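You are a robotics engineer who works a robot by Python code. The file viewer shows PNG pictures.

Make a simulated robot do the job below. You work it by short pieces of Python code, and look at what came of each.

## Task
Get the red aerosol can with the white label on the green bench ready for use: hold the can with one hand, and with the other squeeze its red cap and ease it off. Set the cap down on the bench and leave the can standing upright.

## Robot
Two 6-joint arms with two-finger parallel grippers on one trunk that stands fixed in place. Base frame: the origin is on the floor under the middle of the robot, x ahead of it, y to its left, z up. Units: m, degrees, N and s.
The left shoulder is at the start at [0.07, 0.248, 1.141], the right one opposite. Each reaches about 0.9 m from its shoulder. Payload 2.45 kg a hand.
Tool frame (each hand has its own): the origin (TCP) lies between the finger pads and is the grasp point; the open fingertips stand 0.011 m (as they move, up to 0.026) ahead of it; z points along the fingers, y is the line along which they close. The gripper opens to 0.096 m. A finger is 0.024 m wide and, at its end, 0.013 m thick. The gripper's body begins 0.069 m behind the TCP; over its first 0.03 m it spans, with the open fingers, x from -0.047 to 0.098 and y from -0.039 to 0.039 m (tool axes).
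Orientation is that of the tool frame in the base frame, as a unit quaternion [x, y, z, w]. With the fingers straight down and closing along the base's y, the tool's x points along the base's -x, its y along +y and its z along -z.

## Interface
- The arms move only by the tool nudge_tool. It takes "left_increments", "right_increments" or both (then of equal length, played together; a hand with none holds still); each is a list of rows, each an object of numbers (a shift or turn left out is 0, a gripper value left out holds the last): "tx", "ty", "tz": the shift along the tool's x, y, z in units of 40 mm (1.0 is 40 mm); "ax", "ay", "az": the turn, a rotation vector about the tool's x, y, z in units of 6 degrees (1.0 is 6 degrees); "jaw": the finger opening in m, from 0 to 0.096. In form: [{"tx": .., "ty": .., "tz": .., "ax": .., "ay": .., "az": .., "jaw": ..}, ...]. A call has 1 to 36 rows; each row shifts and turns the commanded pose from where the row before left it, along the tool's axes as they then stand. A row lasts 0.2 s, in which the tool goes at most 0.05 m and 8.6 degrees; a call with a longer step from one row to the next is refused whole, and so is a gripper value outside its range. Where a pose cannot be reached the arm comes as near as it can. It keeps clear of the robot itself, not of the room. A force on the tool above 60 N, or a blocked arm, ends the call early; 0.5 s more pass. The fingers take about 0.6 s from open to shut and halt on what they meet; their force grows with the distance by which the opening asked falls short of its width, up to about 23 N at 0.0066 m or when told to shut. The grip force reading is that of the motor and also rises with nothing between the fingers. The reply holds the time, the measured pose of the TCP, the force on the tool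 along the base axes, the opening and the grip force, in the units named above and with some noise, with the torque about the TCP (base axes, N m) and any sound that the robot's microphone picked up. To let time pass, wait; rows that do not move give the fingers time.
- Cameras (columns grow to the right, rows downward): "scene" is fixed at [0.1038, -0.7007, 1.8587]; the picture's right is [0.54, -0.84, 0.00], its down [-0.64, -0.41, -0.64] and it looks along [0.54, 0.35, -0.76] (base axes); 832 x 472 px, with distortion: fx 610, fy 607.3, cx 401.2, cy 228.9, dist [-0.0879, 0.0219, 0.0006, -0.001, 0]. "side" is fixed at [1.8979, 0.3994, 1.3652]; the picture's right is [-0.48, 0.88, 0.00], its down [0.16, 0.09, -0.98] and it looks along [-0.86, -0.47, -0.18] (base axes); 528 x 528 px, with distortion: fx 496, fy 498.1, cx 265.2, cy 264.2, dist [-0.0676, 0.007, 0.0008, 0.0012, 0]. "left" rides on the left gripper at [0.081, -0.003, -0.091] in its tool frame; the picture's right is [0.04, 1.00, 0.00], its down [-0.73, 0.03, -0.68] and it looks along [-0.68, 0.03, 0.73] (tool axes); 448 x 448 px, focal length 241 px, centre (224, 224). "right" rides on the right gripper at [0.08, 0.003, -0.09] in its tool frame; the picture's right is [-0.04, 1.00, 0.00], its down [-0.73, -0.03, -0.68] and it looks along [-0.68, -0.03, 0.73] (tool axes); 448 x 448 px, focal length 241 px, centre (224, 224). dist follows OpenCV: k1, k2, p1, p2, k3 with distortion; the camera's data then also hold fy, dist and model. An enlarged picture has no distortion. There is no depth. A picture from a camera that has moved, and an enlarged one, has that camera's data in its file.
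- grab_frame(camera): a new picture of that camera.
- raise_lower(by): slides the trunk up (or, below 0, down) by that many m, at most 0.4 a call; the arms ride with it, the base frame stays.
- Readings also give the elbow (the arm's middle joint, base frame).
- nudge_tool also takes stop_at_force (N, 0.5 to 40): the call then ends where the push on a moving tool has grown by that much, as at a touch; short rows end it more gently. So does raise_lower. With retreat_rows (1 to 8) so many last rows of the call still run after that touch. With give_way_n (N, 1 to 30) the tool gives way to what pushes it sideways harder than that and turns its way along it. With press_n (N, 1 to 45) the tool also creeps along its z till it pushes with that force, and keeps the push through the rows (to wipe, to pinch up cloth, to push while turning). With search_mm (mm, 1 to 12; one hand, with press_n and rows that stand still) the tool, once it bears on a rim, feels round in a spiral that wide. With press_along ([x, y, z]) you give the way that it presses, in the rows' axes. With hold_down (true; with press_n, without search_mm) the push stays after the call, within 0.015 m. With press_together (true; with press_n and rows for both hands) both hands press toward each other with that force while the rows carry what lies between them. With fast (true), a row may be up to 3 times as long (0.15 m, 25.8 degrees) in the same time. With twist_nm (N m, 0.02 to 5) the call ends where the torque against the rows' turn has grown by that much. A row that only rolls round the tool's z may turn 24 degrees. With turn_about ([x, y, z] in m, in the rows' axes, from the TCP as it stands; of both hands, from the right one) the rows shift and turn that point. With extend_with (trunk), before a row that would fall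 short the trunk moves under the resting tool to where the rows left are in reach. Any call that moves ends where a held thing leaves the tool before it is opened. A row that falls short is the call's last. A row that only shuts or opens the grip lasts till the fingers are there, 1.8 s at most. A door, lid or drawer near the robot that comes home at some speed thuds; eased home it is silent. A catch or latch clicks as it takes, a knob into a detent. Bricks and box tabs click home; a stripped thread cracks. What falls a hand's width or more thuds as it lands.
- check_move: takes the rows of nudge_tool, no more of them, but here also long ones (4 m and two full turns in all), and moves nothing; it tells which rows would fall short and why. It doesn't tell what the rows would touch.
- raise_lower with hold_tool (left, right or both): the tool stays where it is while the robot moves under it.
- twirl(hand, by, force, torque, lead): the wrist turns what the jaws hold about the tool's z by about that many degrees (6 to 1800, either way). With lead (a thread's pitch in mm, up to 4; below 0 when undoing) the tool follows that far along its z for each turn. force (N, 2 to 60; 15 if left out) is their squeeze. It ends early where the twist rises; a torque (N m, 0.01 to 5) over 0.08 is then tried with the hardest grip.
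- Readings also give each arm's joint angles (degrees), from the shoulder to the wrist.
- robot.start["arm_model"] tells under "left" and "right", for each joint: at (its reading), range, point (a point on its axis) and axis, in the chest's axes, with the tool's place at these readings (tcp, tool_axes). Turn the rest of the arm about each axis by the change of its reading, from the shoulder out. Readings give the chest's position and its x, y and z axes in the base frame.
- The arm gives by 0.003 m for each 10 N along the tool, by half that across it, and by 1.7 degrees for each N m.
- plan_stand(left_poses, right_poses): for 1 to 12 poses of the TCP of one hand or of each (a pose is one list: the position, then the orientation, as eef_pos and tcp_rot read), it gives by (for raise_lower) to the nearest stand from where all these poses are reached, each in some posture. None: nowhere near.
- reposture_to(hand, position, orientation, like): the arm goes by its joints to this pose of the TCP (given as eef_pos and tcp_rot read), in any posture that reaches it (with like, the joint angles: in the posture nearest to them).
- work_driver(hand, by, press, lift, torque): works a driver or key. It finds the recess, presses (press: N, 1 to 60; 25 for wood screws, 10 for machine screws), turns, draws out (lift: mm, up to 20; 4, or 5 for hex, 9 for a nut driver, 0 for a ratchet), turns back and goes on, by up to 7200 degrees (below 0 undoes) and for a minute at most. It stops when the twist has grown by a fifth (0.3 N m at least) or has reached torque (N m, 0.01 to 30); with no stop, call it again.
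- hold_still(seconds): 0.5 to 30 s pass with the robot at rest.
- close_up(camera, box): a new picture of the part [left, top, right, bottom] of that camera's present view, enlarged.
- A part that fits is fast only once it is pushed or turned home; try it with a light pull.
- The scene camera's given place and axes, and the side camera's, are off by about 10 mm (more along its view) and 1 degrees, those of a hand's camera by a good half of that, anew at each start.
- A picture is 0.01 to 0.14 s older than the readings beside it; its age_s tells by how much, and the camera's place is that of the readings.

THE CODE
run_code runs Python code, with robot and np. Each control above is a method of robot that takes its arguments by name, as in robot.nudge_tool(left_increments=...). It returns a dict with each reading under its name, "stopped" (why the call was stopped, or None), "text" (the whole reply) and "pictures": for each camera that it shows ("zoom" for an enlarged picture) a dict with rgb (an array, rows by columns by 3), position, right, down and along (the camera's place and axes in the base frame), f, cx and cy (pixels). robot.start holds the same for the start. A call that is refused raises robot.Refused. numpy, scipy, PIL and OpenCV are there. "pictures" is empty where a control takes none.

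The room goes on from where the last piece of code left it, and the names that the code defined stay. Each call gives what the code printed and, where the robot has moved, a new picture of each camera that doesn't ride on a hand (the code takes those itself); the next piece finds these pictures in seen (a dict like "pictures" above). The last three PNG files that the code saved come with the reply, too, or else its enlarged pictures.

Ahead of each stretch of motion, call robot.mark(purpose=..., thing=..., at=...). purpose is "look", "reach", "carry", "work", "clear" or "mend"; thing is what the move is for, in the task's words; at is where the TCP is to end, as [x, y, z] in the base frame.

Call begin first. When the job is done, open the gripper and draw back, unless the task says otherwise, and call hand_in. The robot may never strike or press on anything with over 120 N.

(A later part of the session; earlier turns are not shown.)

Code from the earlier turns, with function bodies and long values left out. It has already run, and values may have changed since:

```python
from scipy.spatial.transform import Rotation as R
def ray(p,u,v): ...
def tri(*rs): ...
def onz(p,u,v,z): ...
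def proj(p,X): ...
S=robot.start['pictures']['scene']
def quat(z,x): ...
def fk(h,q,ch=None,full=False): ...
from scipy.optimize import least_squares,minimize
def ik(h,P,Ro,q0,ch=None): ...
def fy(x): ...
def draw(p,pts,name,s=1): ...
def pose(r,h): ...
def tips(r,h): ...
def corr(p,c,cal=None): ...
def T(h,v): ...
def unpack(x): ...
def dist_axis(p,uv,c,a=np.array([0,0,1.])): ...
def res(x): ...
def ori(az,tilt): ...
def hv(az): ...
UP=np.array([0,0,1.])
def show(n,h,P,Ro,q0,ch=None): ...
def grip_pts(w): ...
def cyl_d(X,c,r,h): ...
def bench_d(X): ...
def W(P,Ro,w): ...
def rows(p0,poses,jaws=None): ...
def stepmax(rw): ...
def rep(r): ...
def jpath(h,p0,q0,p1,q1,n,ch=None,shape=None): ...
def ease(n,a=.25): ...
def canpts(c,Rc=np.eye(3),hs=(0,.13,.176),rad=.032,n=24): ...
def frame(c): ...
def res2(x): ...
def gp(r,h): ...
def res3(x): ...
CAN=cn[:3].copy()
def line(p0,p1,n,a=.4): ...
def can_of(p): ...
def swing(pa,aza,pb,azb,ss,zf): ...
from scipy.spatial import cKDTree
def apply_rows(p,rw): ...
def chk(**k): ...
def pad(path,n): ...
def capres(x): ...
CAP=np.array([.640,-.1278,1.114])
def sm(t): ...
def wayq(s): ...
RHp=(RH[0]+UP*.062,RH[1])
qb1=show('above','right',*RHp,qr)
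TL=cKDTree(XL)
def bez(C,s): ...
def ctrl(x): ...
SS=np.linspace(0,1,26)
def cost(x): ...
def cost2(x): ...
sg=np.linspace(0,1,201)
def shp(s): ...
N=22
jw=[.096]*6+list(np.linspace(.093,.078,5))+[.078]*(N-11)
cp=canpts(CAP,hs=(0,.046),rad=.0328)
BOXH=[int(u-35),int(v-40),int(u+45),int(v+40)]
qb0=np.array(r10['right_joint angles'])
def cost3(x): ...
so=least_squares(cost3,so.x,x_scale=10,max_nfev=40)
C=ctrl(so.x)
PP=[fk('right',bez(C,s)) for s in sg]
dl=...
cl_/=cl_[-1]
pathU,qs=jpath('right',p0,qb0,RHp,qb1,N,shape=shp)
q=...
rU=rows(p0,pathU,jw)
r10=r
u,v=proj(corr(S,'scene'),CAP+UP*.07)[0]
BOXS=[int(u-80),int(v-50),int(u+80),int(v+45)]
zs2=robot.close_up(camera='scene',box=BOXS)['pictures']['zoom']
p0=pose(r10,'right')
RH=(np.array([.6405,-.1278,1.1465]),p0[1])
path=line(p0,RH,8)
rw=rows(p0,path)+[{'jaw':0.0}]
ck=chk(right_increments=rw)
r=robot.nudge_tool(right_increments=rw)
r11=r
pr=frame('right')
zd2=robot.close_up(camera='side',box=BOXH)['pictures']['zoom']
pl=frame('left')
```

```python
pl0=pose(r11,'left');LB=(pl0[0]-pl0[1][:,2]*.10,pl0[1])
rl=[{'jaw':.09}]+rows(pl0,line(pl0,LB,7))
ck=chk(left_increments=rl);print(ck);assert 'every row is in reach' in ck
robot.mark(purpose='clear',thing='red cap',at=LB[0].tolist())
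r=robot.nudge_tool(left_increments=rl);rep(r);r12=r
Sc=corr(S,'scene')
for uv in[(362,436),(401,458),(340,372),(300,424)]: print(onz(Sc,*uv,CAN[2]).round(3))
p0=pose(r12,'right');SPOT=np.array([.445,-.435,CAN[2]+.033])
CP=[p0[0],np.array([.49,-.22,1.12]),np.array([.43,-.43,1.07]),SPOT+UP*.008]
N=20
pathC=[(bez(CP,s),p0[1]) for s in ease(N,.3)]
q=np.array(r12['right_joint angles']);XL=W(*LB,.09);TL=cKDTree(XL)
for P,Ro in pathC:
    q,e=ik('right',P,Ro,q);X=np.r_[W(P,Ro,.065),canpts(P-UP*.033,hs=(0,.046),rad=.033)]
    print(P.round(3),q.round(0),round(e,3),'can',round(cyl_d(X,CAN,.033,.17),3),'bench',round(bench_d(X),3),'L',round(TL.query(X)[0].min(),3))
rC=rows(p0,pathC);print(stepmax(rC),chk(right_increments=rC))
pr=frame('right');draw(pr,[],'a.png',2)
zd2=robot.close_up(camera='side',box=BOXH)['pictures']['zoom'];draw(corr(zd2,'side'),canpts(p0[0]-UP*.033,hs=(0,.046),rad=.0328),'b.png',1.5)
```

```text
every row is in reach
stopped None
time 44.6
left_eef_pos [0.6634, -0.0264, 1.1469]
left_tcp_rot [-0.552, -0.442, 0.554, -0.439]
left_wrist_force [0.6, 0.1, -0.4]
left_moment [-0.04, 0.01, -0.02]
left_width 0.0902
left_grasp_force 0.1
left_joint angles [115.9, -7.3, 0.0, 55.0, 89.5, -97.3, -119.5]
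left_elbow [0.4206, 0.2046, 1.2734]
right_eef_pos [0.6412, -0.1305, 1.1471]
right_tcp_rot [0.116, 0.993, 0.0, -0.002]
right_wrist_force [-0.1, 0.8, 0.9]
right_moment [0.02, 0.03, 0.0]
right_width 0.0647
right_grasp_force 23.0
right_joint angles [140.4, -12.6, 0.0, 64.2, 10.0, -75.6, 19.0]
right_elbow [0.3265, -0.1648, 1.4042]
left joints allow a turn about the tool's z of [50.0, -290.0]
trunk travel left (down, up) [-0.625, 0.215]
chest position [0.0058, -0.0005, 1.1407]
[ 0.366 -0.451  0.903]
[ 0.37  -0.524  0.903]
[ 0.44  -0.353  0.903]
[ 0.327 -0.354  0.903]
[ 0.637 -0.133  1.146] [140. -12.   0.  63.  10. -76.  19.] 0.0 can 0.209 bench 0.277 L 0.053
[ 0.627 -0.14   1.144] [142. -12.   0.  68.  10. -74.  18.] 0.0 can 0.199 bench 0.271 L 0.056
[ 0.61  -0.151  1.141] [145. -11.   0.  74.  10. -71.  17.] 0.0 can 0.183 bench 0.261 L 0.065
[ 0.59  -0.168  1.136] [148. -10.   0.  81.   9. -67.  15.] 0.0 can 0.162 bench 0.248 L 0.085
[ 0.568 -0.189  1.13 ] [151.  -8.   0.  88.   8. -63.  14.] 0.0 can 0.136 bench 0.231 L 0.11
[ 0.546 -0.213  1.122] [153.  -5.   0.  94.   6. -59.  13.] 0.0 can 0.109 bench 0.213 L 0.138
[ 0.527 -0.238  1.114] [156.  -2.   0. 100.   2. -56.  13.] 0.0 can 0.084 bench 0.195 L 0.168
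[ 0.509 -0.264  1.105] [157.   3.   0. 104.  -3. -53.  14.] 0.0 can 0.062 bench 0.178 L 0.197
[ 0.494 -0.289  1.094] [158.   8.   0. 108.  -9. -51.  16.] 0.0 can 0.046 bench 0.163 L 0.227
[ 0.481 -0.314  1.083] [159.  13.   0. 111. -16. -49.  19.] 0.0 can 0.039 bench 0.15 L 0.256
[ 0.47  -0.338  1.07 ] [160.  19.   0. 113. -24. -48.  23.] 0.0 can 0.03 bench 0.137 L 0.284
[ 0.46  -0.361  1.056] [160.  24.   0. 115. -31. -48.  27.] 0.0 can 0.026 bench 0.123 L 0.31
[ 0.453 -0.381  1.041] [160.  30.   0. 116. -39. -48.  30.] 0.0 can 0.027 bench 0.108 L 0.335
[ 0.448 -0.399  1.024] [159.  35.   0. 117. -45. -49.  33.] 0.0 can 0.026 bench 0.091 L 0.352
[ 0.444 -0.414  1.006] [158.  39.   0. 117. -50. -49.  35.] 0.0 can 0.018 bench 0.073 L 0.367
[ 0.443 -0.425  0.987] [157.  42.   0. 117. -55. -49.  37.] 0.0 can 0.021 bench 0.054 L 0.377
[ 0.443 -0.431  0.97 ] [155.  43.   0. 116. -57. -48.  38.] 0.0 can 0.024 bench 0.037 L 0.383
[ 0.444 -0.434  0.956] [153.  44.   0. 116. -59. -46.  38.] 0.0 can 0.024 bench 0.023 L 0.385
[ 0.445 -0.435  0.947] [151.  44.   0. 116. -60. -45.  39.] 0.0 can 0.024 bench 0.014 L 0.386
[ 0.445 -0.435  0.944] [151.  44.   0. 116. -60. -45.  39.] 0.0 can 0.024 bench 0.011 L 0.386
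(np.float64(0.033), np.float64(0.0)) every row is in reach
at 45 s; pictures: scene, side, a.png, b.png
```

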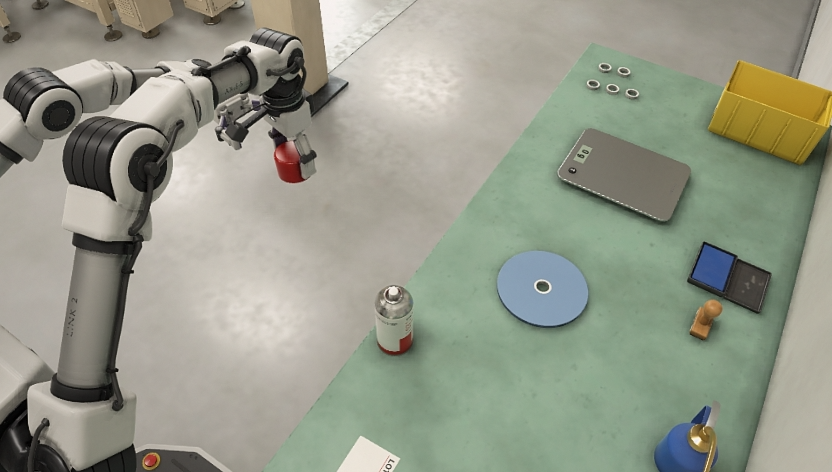

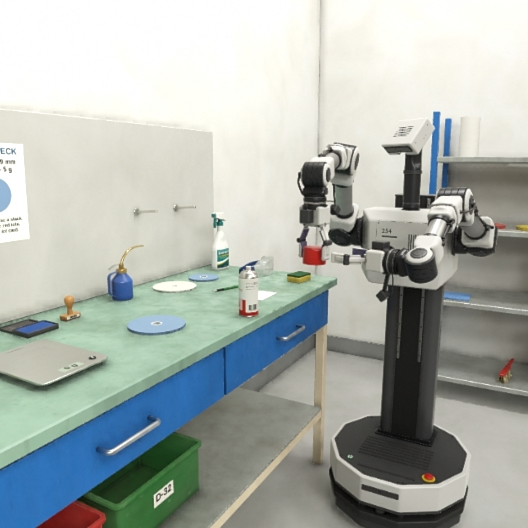

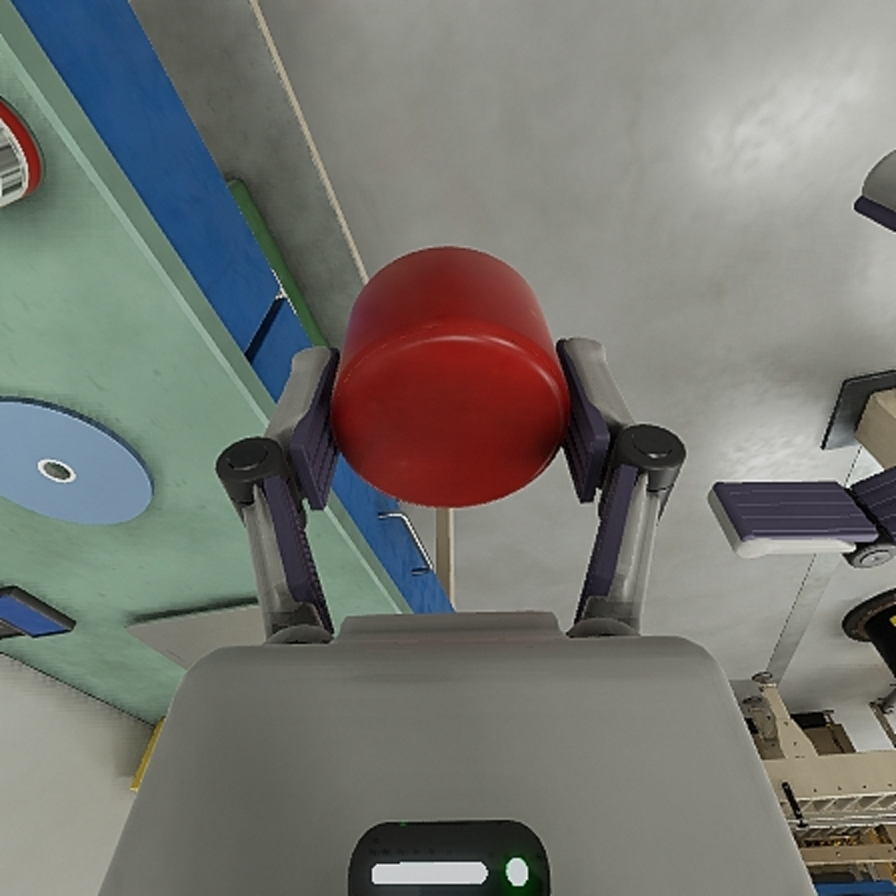

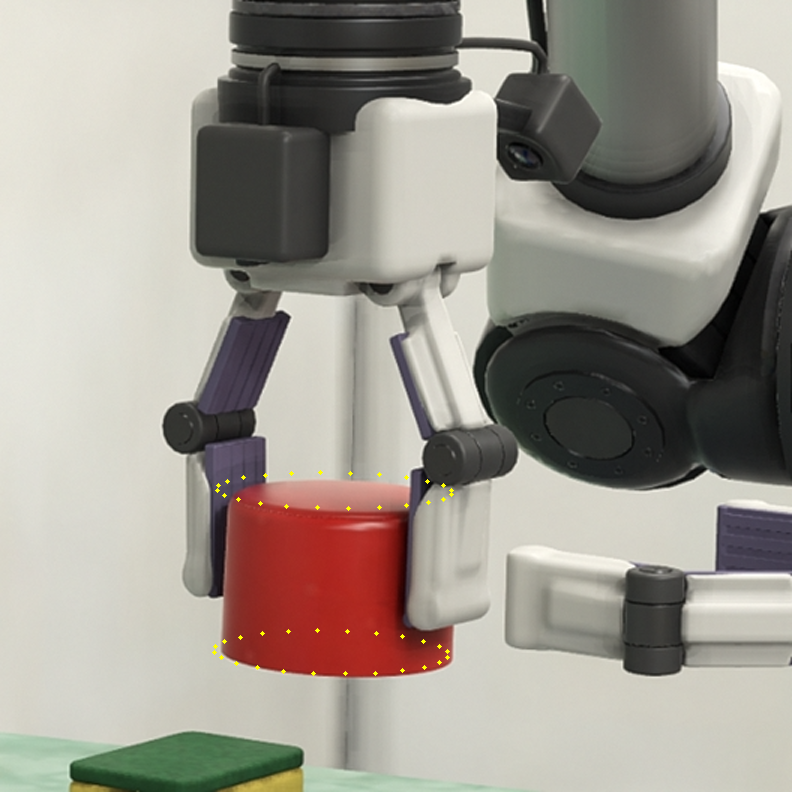

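```python
SPOT=np.array([.43,-.44,CAN[2]+.0335])
CP=[p0[0],np.array([.48,-.22,1.12]),np.array([.415,-.435,1.07]),SPOT+UP*.007]
pathC=[(bez(CP,s),p0[1]) for s in ease(20,.3)]
cl=min(cyl_d(np.r_[W(P,Ro,.065),canpts(P-UP*.033,hs=(0,.046),rad=.033)],CAN,.033,.17) for P,Ro in pathC)
rC=rows(p0,pathC);ck=chk(right_increments=rC);print(cl,stepmax(rC),ck);assert cl>.03 and 'every row is in reach' in ck
robot.mark(purpose='carry',thing='red cap',at=SPOT.tolist())
r=robot.nudge_tool(right_increments=rC);print(r['right_eef_pos'],r['right_wrist_force'],r['stopped'],[k for k in r if 'reach' in k or 'heard' in k])
assert r['stopped'] is None and np.linalg.norm(np.array(r['right_eef_pos'])-pathC[-1][0])<.006
c0=pathC[-1]
path=[(c0[0]-UP*z,c0[1]) for z in(.002,.004,.0055,.007,.0085,.01,.0115,.013)]
r=robot.nudge_tool(right_increments=rows(c0,path),stop_at_force=3);rep(r);r13=r
pr=frame('right');draw(pr,[],'a.png',2)
u,v=proj(corr(S,'scene'),SPOT+UP*.03)[0];BOXC=[int(u-70),int(v-60),int(u+110),int(v+45)]
zs2=robot.close_up(camera='scene',box=BOXC)['pictures']['zoom'];draw(zs2,[],'c.png')
zd=robot.close_up(camera='side',box=[220,245,310,325])['pictures']['zoom'];draw(zd,[],'b.png',1.5)
```

```text
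0.032368826203926886 (np.float64(0.0342), np.float64(0.0)) every row is in reach
[0.4305, -0.4409, 0.9431] [-0.1, -0.1, -0.3] None []
stopped stopped in row 6 (right hand): the force on the tool changed by as much as was asked; the commanded pose now lies on the row's line, as far along as the tool got
time 50.5
left_eef_pos [0.6636, -0.0271, 1.146]
left_tcp_rot [-0.553, -0.442, 0.555, -0.437]
left_wrist_force [0.1, -0.3, -0.9]
left_moment [0.04, 0.01, 0.01]
left_width 0.0902
left_grasp_force 0.0
left_joint angles [115.7, -7.2, 0.0, 54.7, 89.5, -97.3, -119.3]
left_elbow [0.4193, 0.1997, 1.2765]
right_eef_pos [0.429, -0.4398, 0.9353]
right_tcp_rot [0.116, 0.993, 0.001, -0.002]
right_wrist_force [-0.1, -0.7, 1.1]
right_moment [0.02, -0.01, 0.02]
right_width 0.0647
right_grasp_force 23.4
right_joint angles [153.9, 49.9, 0.0, 119.5, -67.3, -48.0, 43.8]
right_elbow [0.2015, -0.5373, 1.3442]
right joints allow a turn about the tool's z of [130.0, -210.0]
trunk travel left (down, up) [-0.625, 0.215]
chest position [0.0047, -0.0008, 1.1404]
stopped in row 6 (right hand) the force on the tool changed by as much as was asked; the commanded pose now lies on the row's line, as far along as the tool got
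at 50 s; pictures: scene, side, a.png, c.png, b.png
```

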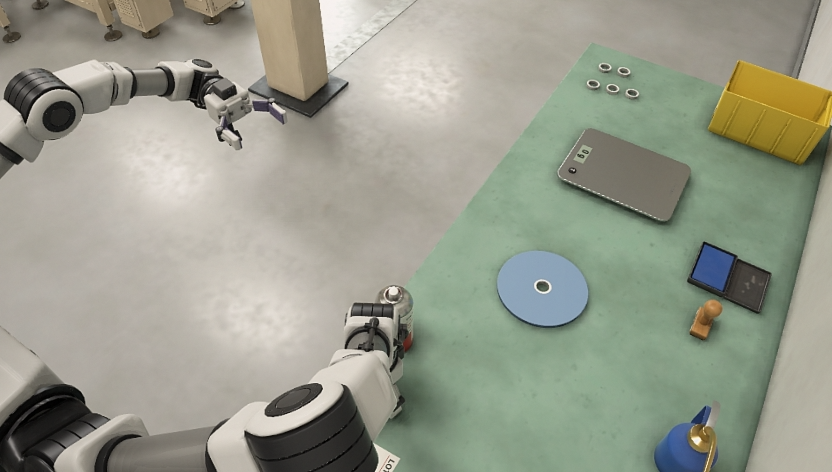

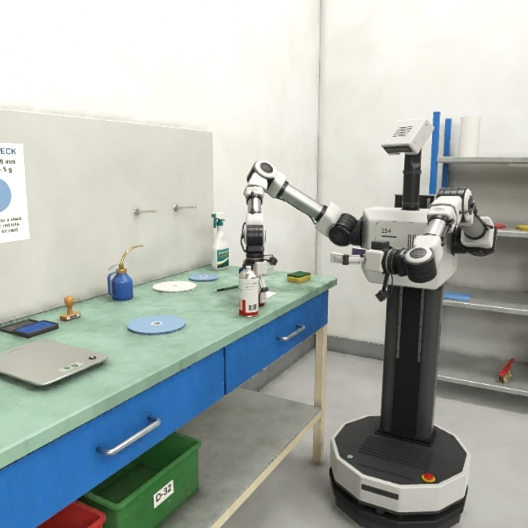

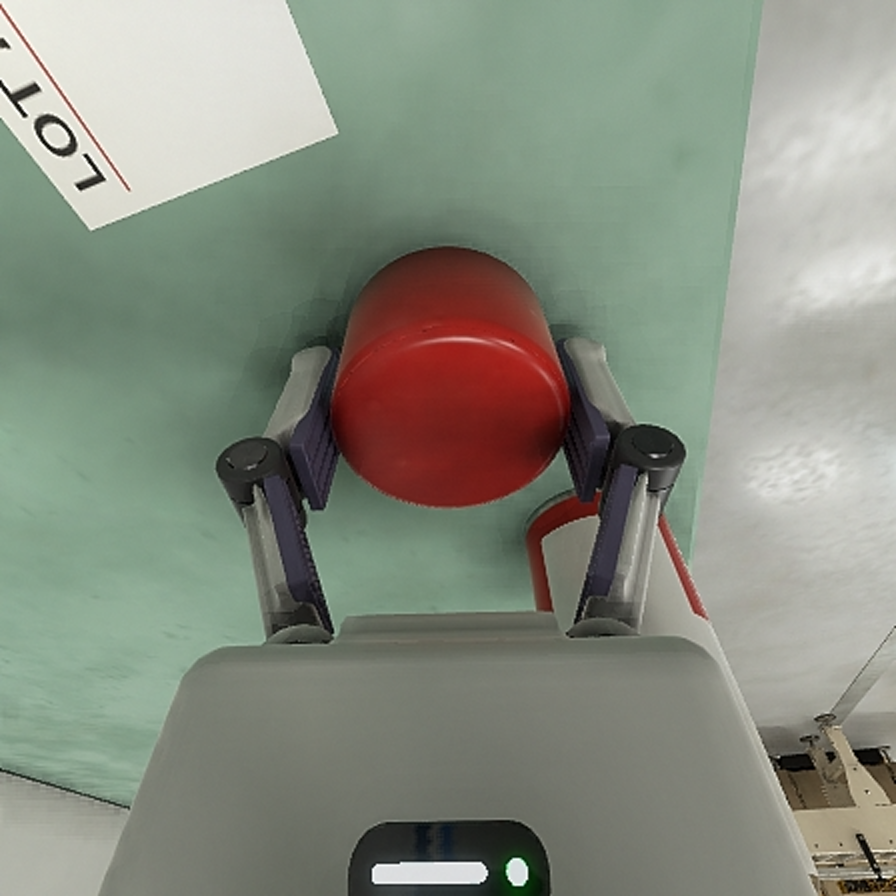

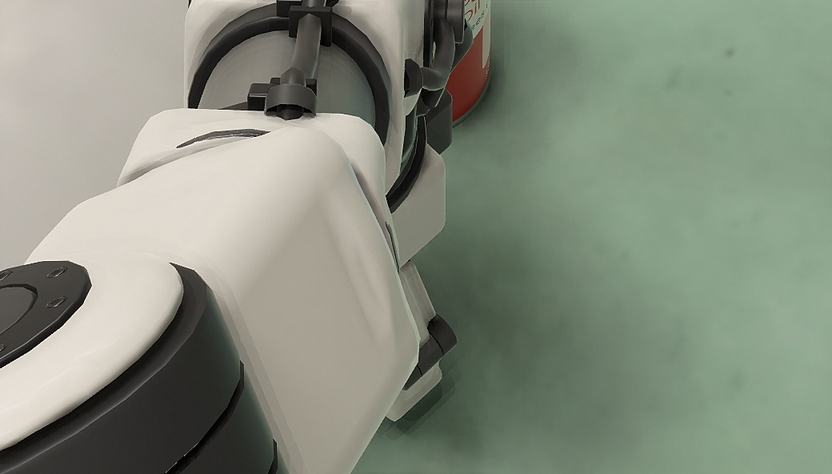

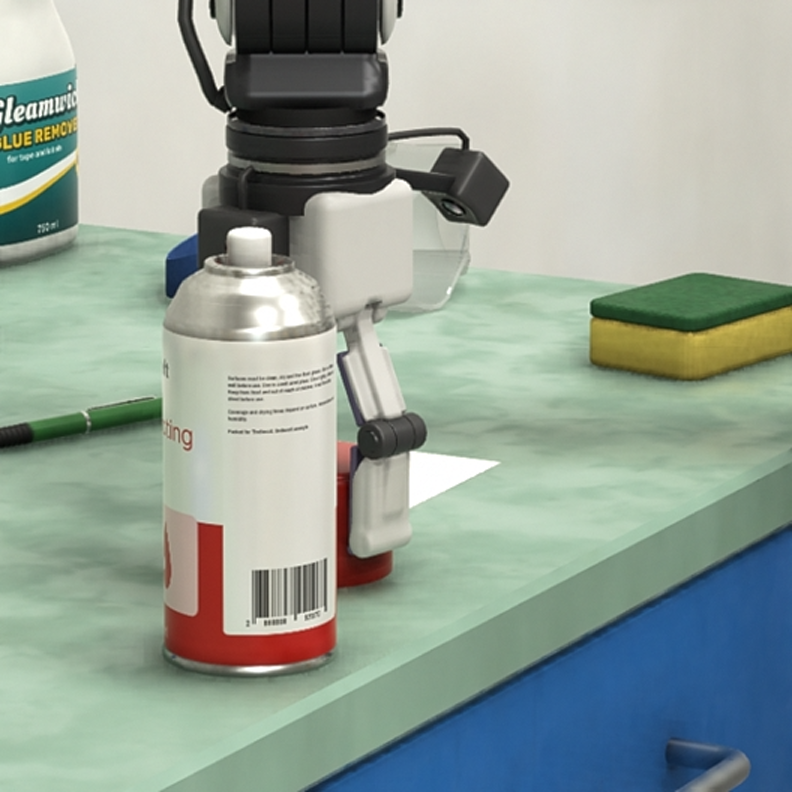

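```python
p0=pose(r13,'right');END=np.array([.46,-.29,1.11])
CP=[p0[0],p0[0]+UP*.13,np.array([.43,-.40,1.11]),END]
pathE=[(bez(CP,s),p0[1]) for s in ease(13,.3)]
capb=np.array([p0[0][0],p0[0][1],CAN[2]])
print(min(cyl_d(W(*p,.09),CAN,.033,.17) for p in pathE),min(cyl_d(W(*p,.09),capb,.033,.046) for p in pathE))
rE=[{'jaw':.09}]+rows(p0,pathE);ck=chk(right_increments=rE);print(stepmax(rE[1:]),ck);assert 'every row is in reach' in ck
assert min(cyl_d(W(*p,.09),CAN,.033,.17) for p in pathE)>.025 and min(cyl_d(W(*p,.09),capb,.033,.046) for p in pathE)>.008
robot.mark(purpose='clear',thing='red cap',at=END.tolist())
r=robot.nudge_tool(right_increments=rE);rep(r)
zs2=robot.close_up(camera='scene',box=[290,270,500,440])['pictures']['zoom'];draw(zs2,[],'c.png')
zd=robot.close_up(camera='side',box=[220,245,310,325])['pictures']['zoom'];draw(corr(zd,'side'),canpts(CAN,hs=(0,)),'b.png',1.5)
pr=frame('right');draw(pr,[],'a.png',2)
```

```text
0.038714676418259306 0.011305270359511253
(np.float64(0.0285), np.float64(0.0)) every row is in reach
stopped None
time 53.9
left_eef_pos [0.6635, -0.0264, 1.1461]
left_tcp_rot [-0.552, -0.442, 0.555, -0.438]
left_wrist_force [1.1, 0.3, 0.2]
left_moment [0.01, 0.03, -0.01]
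left_width 0.0902
left_grasp_force 0.0
left_joint angles [115.7, -7.3, 0.0, 54.8, 89.5, -97.2, -119.3]
left_elbow [0.4193, 0.1997, 1.2765]
right_eef_pos [0.4597, -0.2893, 1.1094]
right_tcp_rot [0.115, 0.993, -0.001, -0.002]
right_wrist_force [0.4, -0.4, -0.8]
right_moment [0.0, 0.01, -0.01]
right_width 0.09
right_grasp_force 0.0
right_joint angles [165.1, 8.4, 0.0, 114.6, -10.6, -50.9, 17.9]
right_elbow [0.197, -0.3027, 1.4928]
right joints allow a turn about the tool's z of [150.0, -190.0]
trunk travel left (down, up) [-0.625, 0.215]
chest position [0.0055, -0.0006, 1.1406]
at 54 s; pictures: scene, side, c.png, b.png, a.png
```

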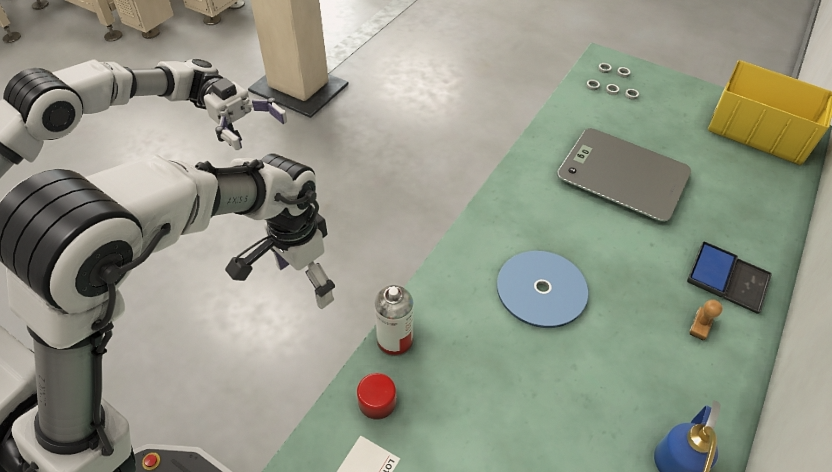

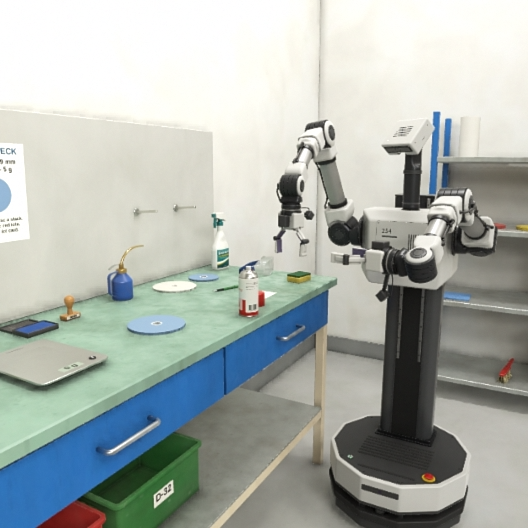

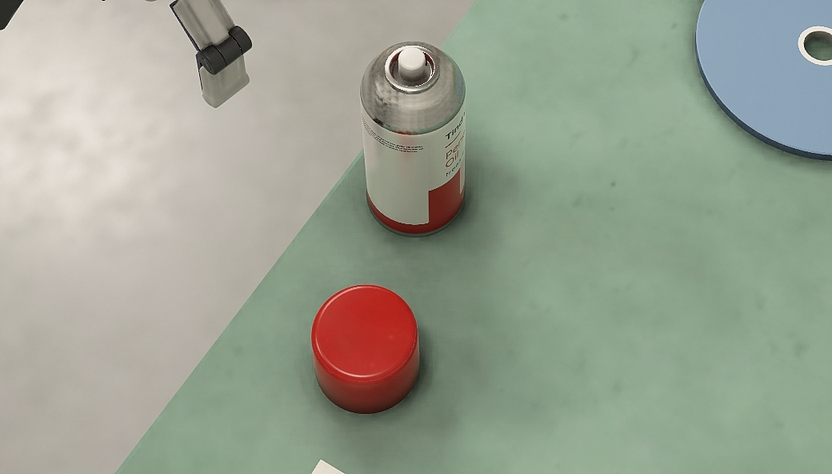

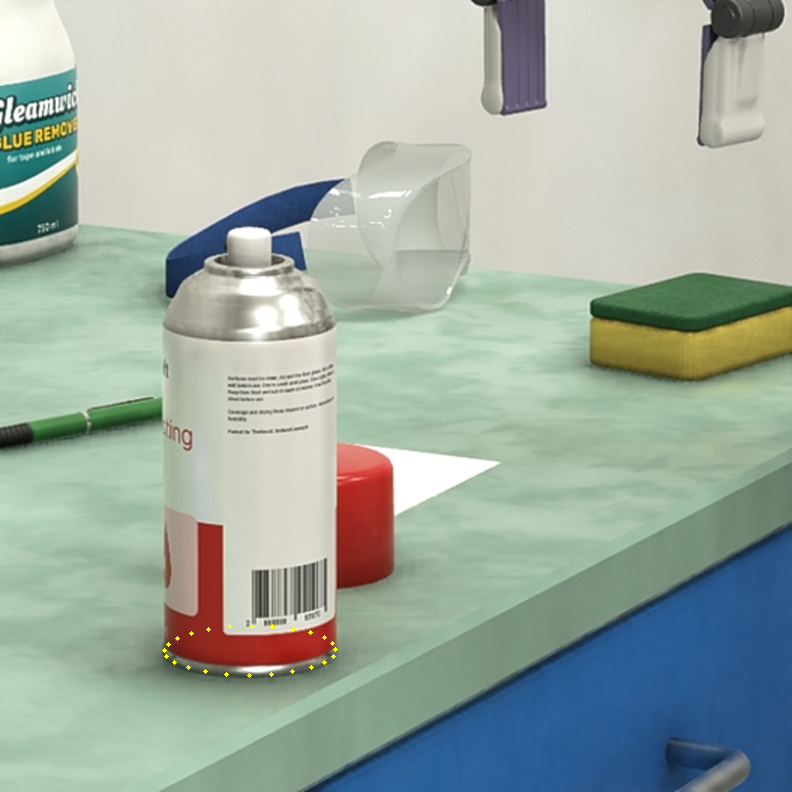

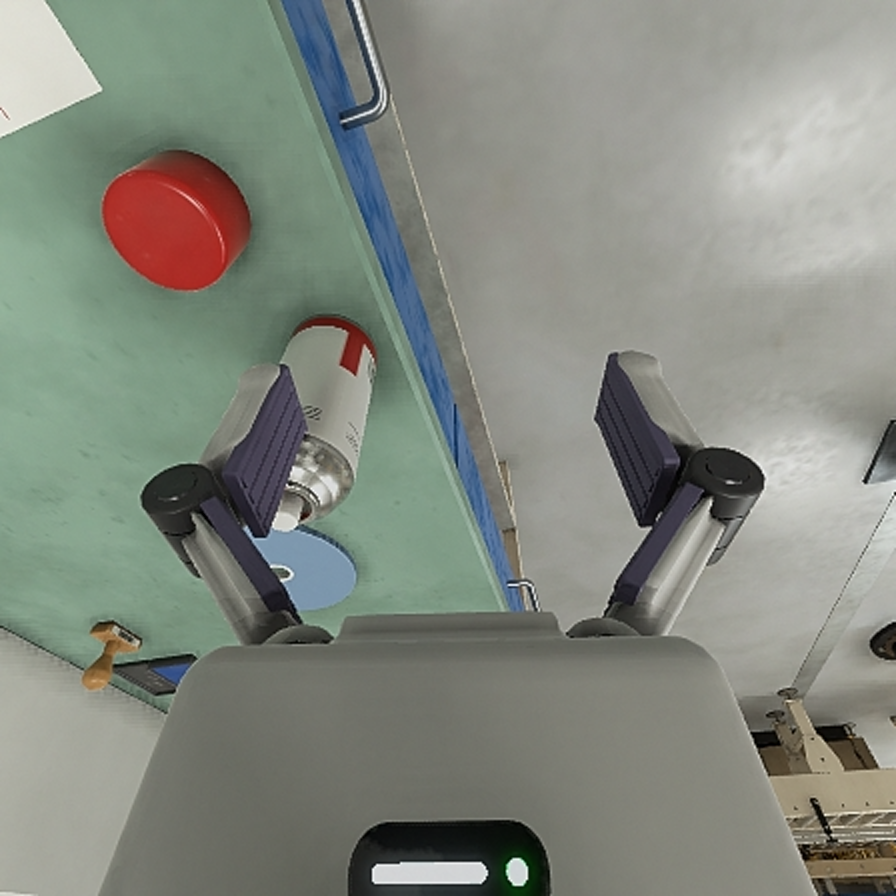

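Request:
hand_in()

```text
Handed in.
```

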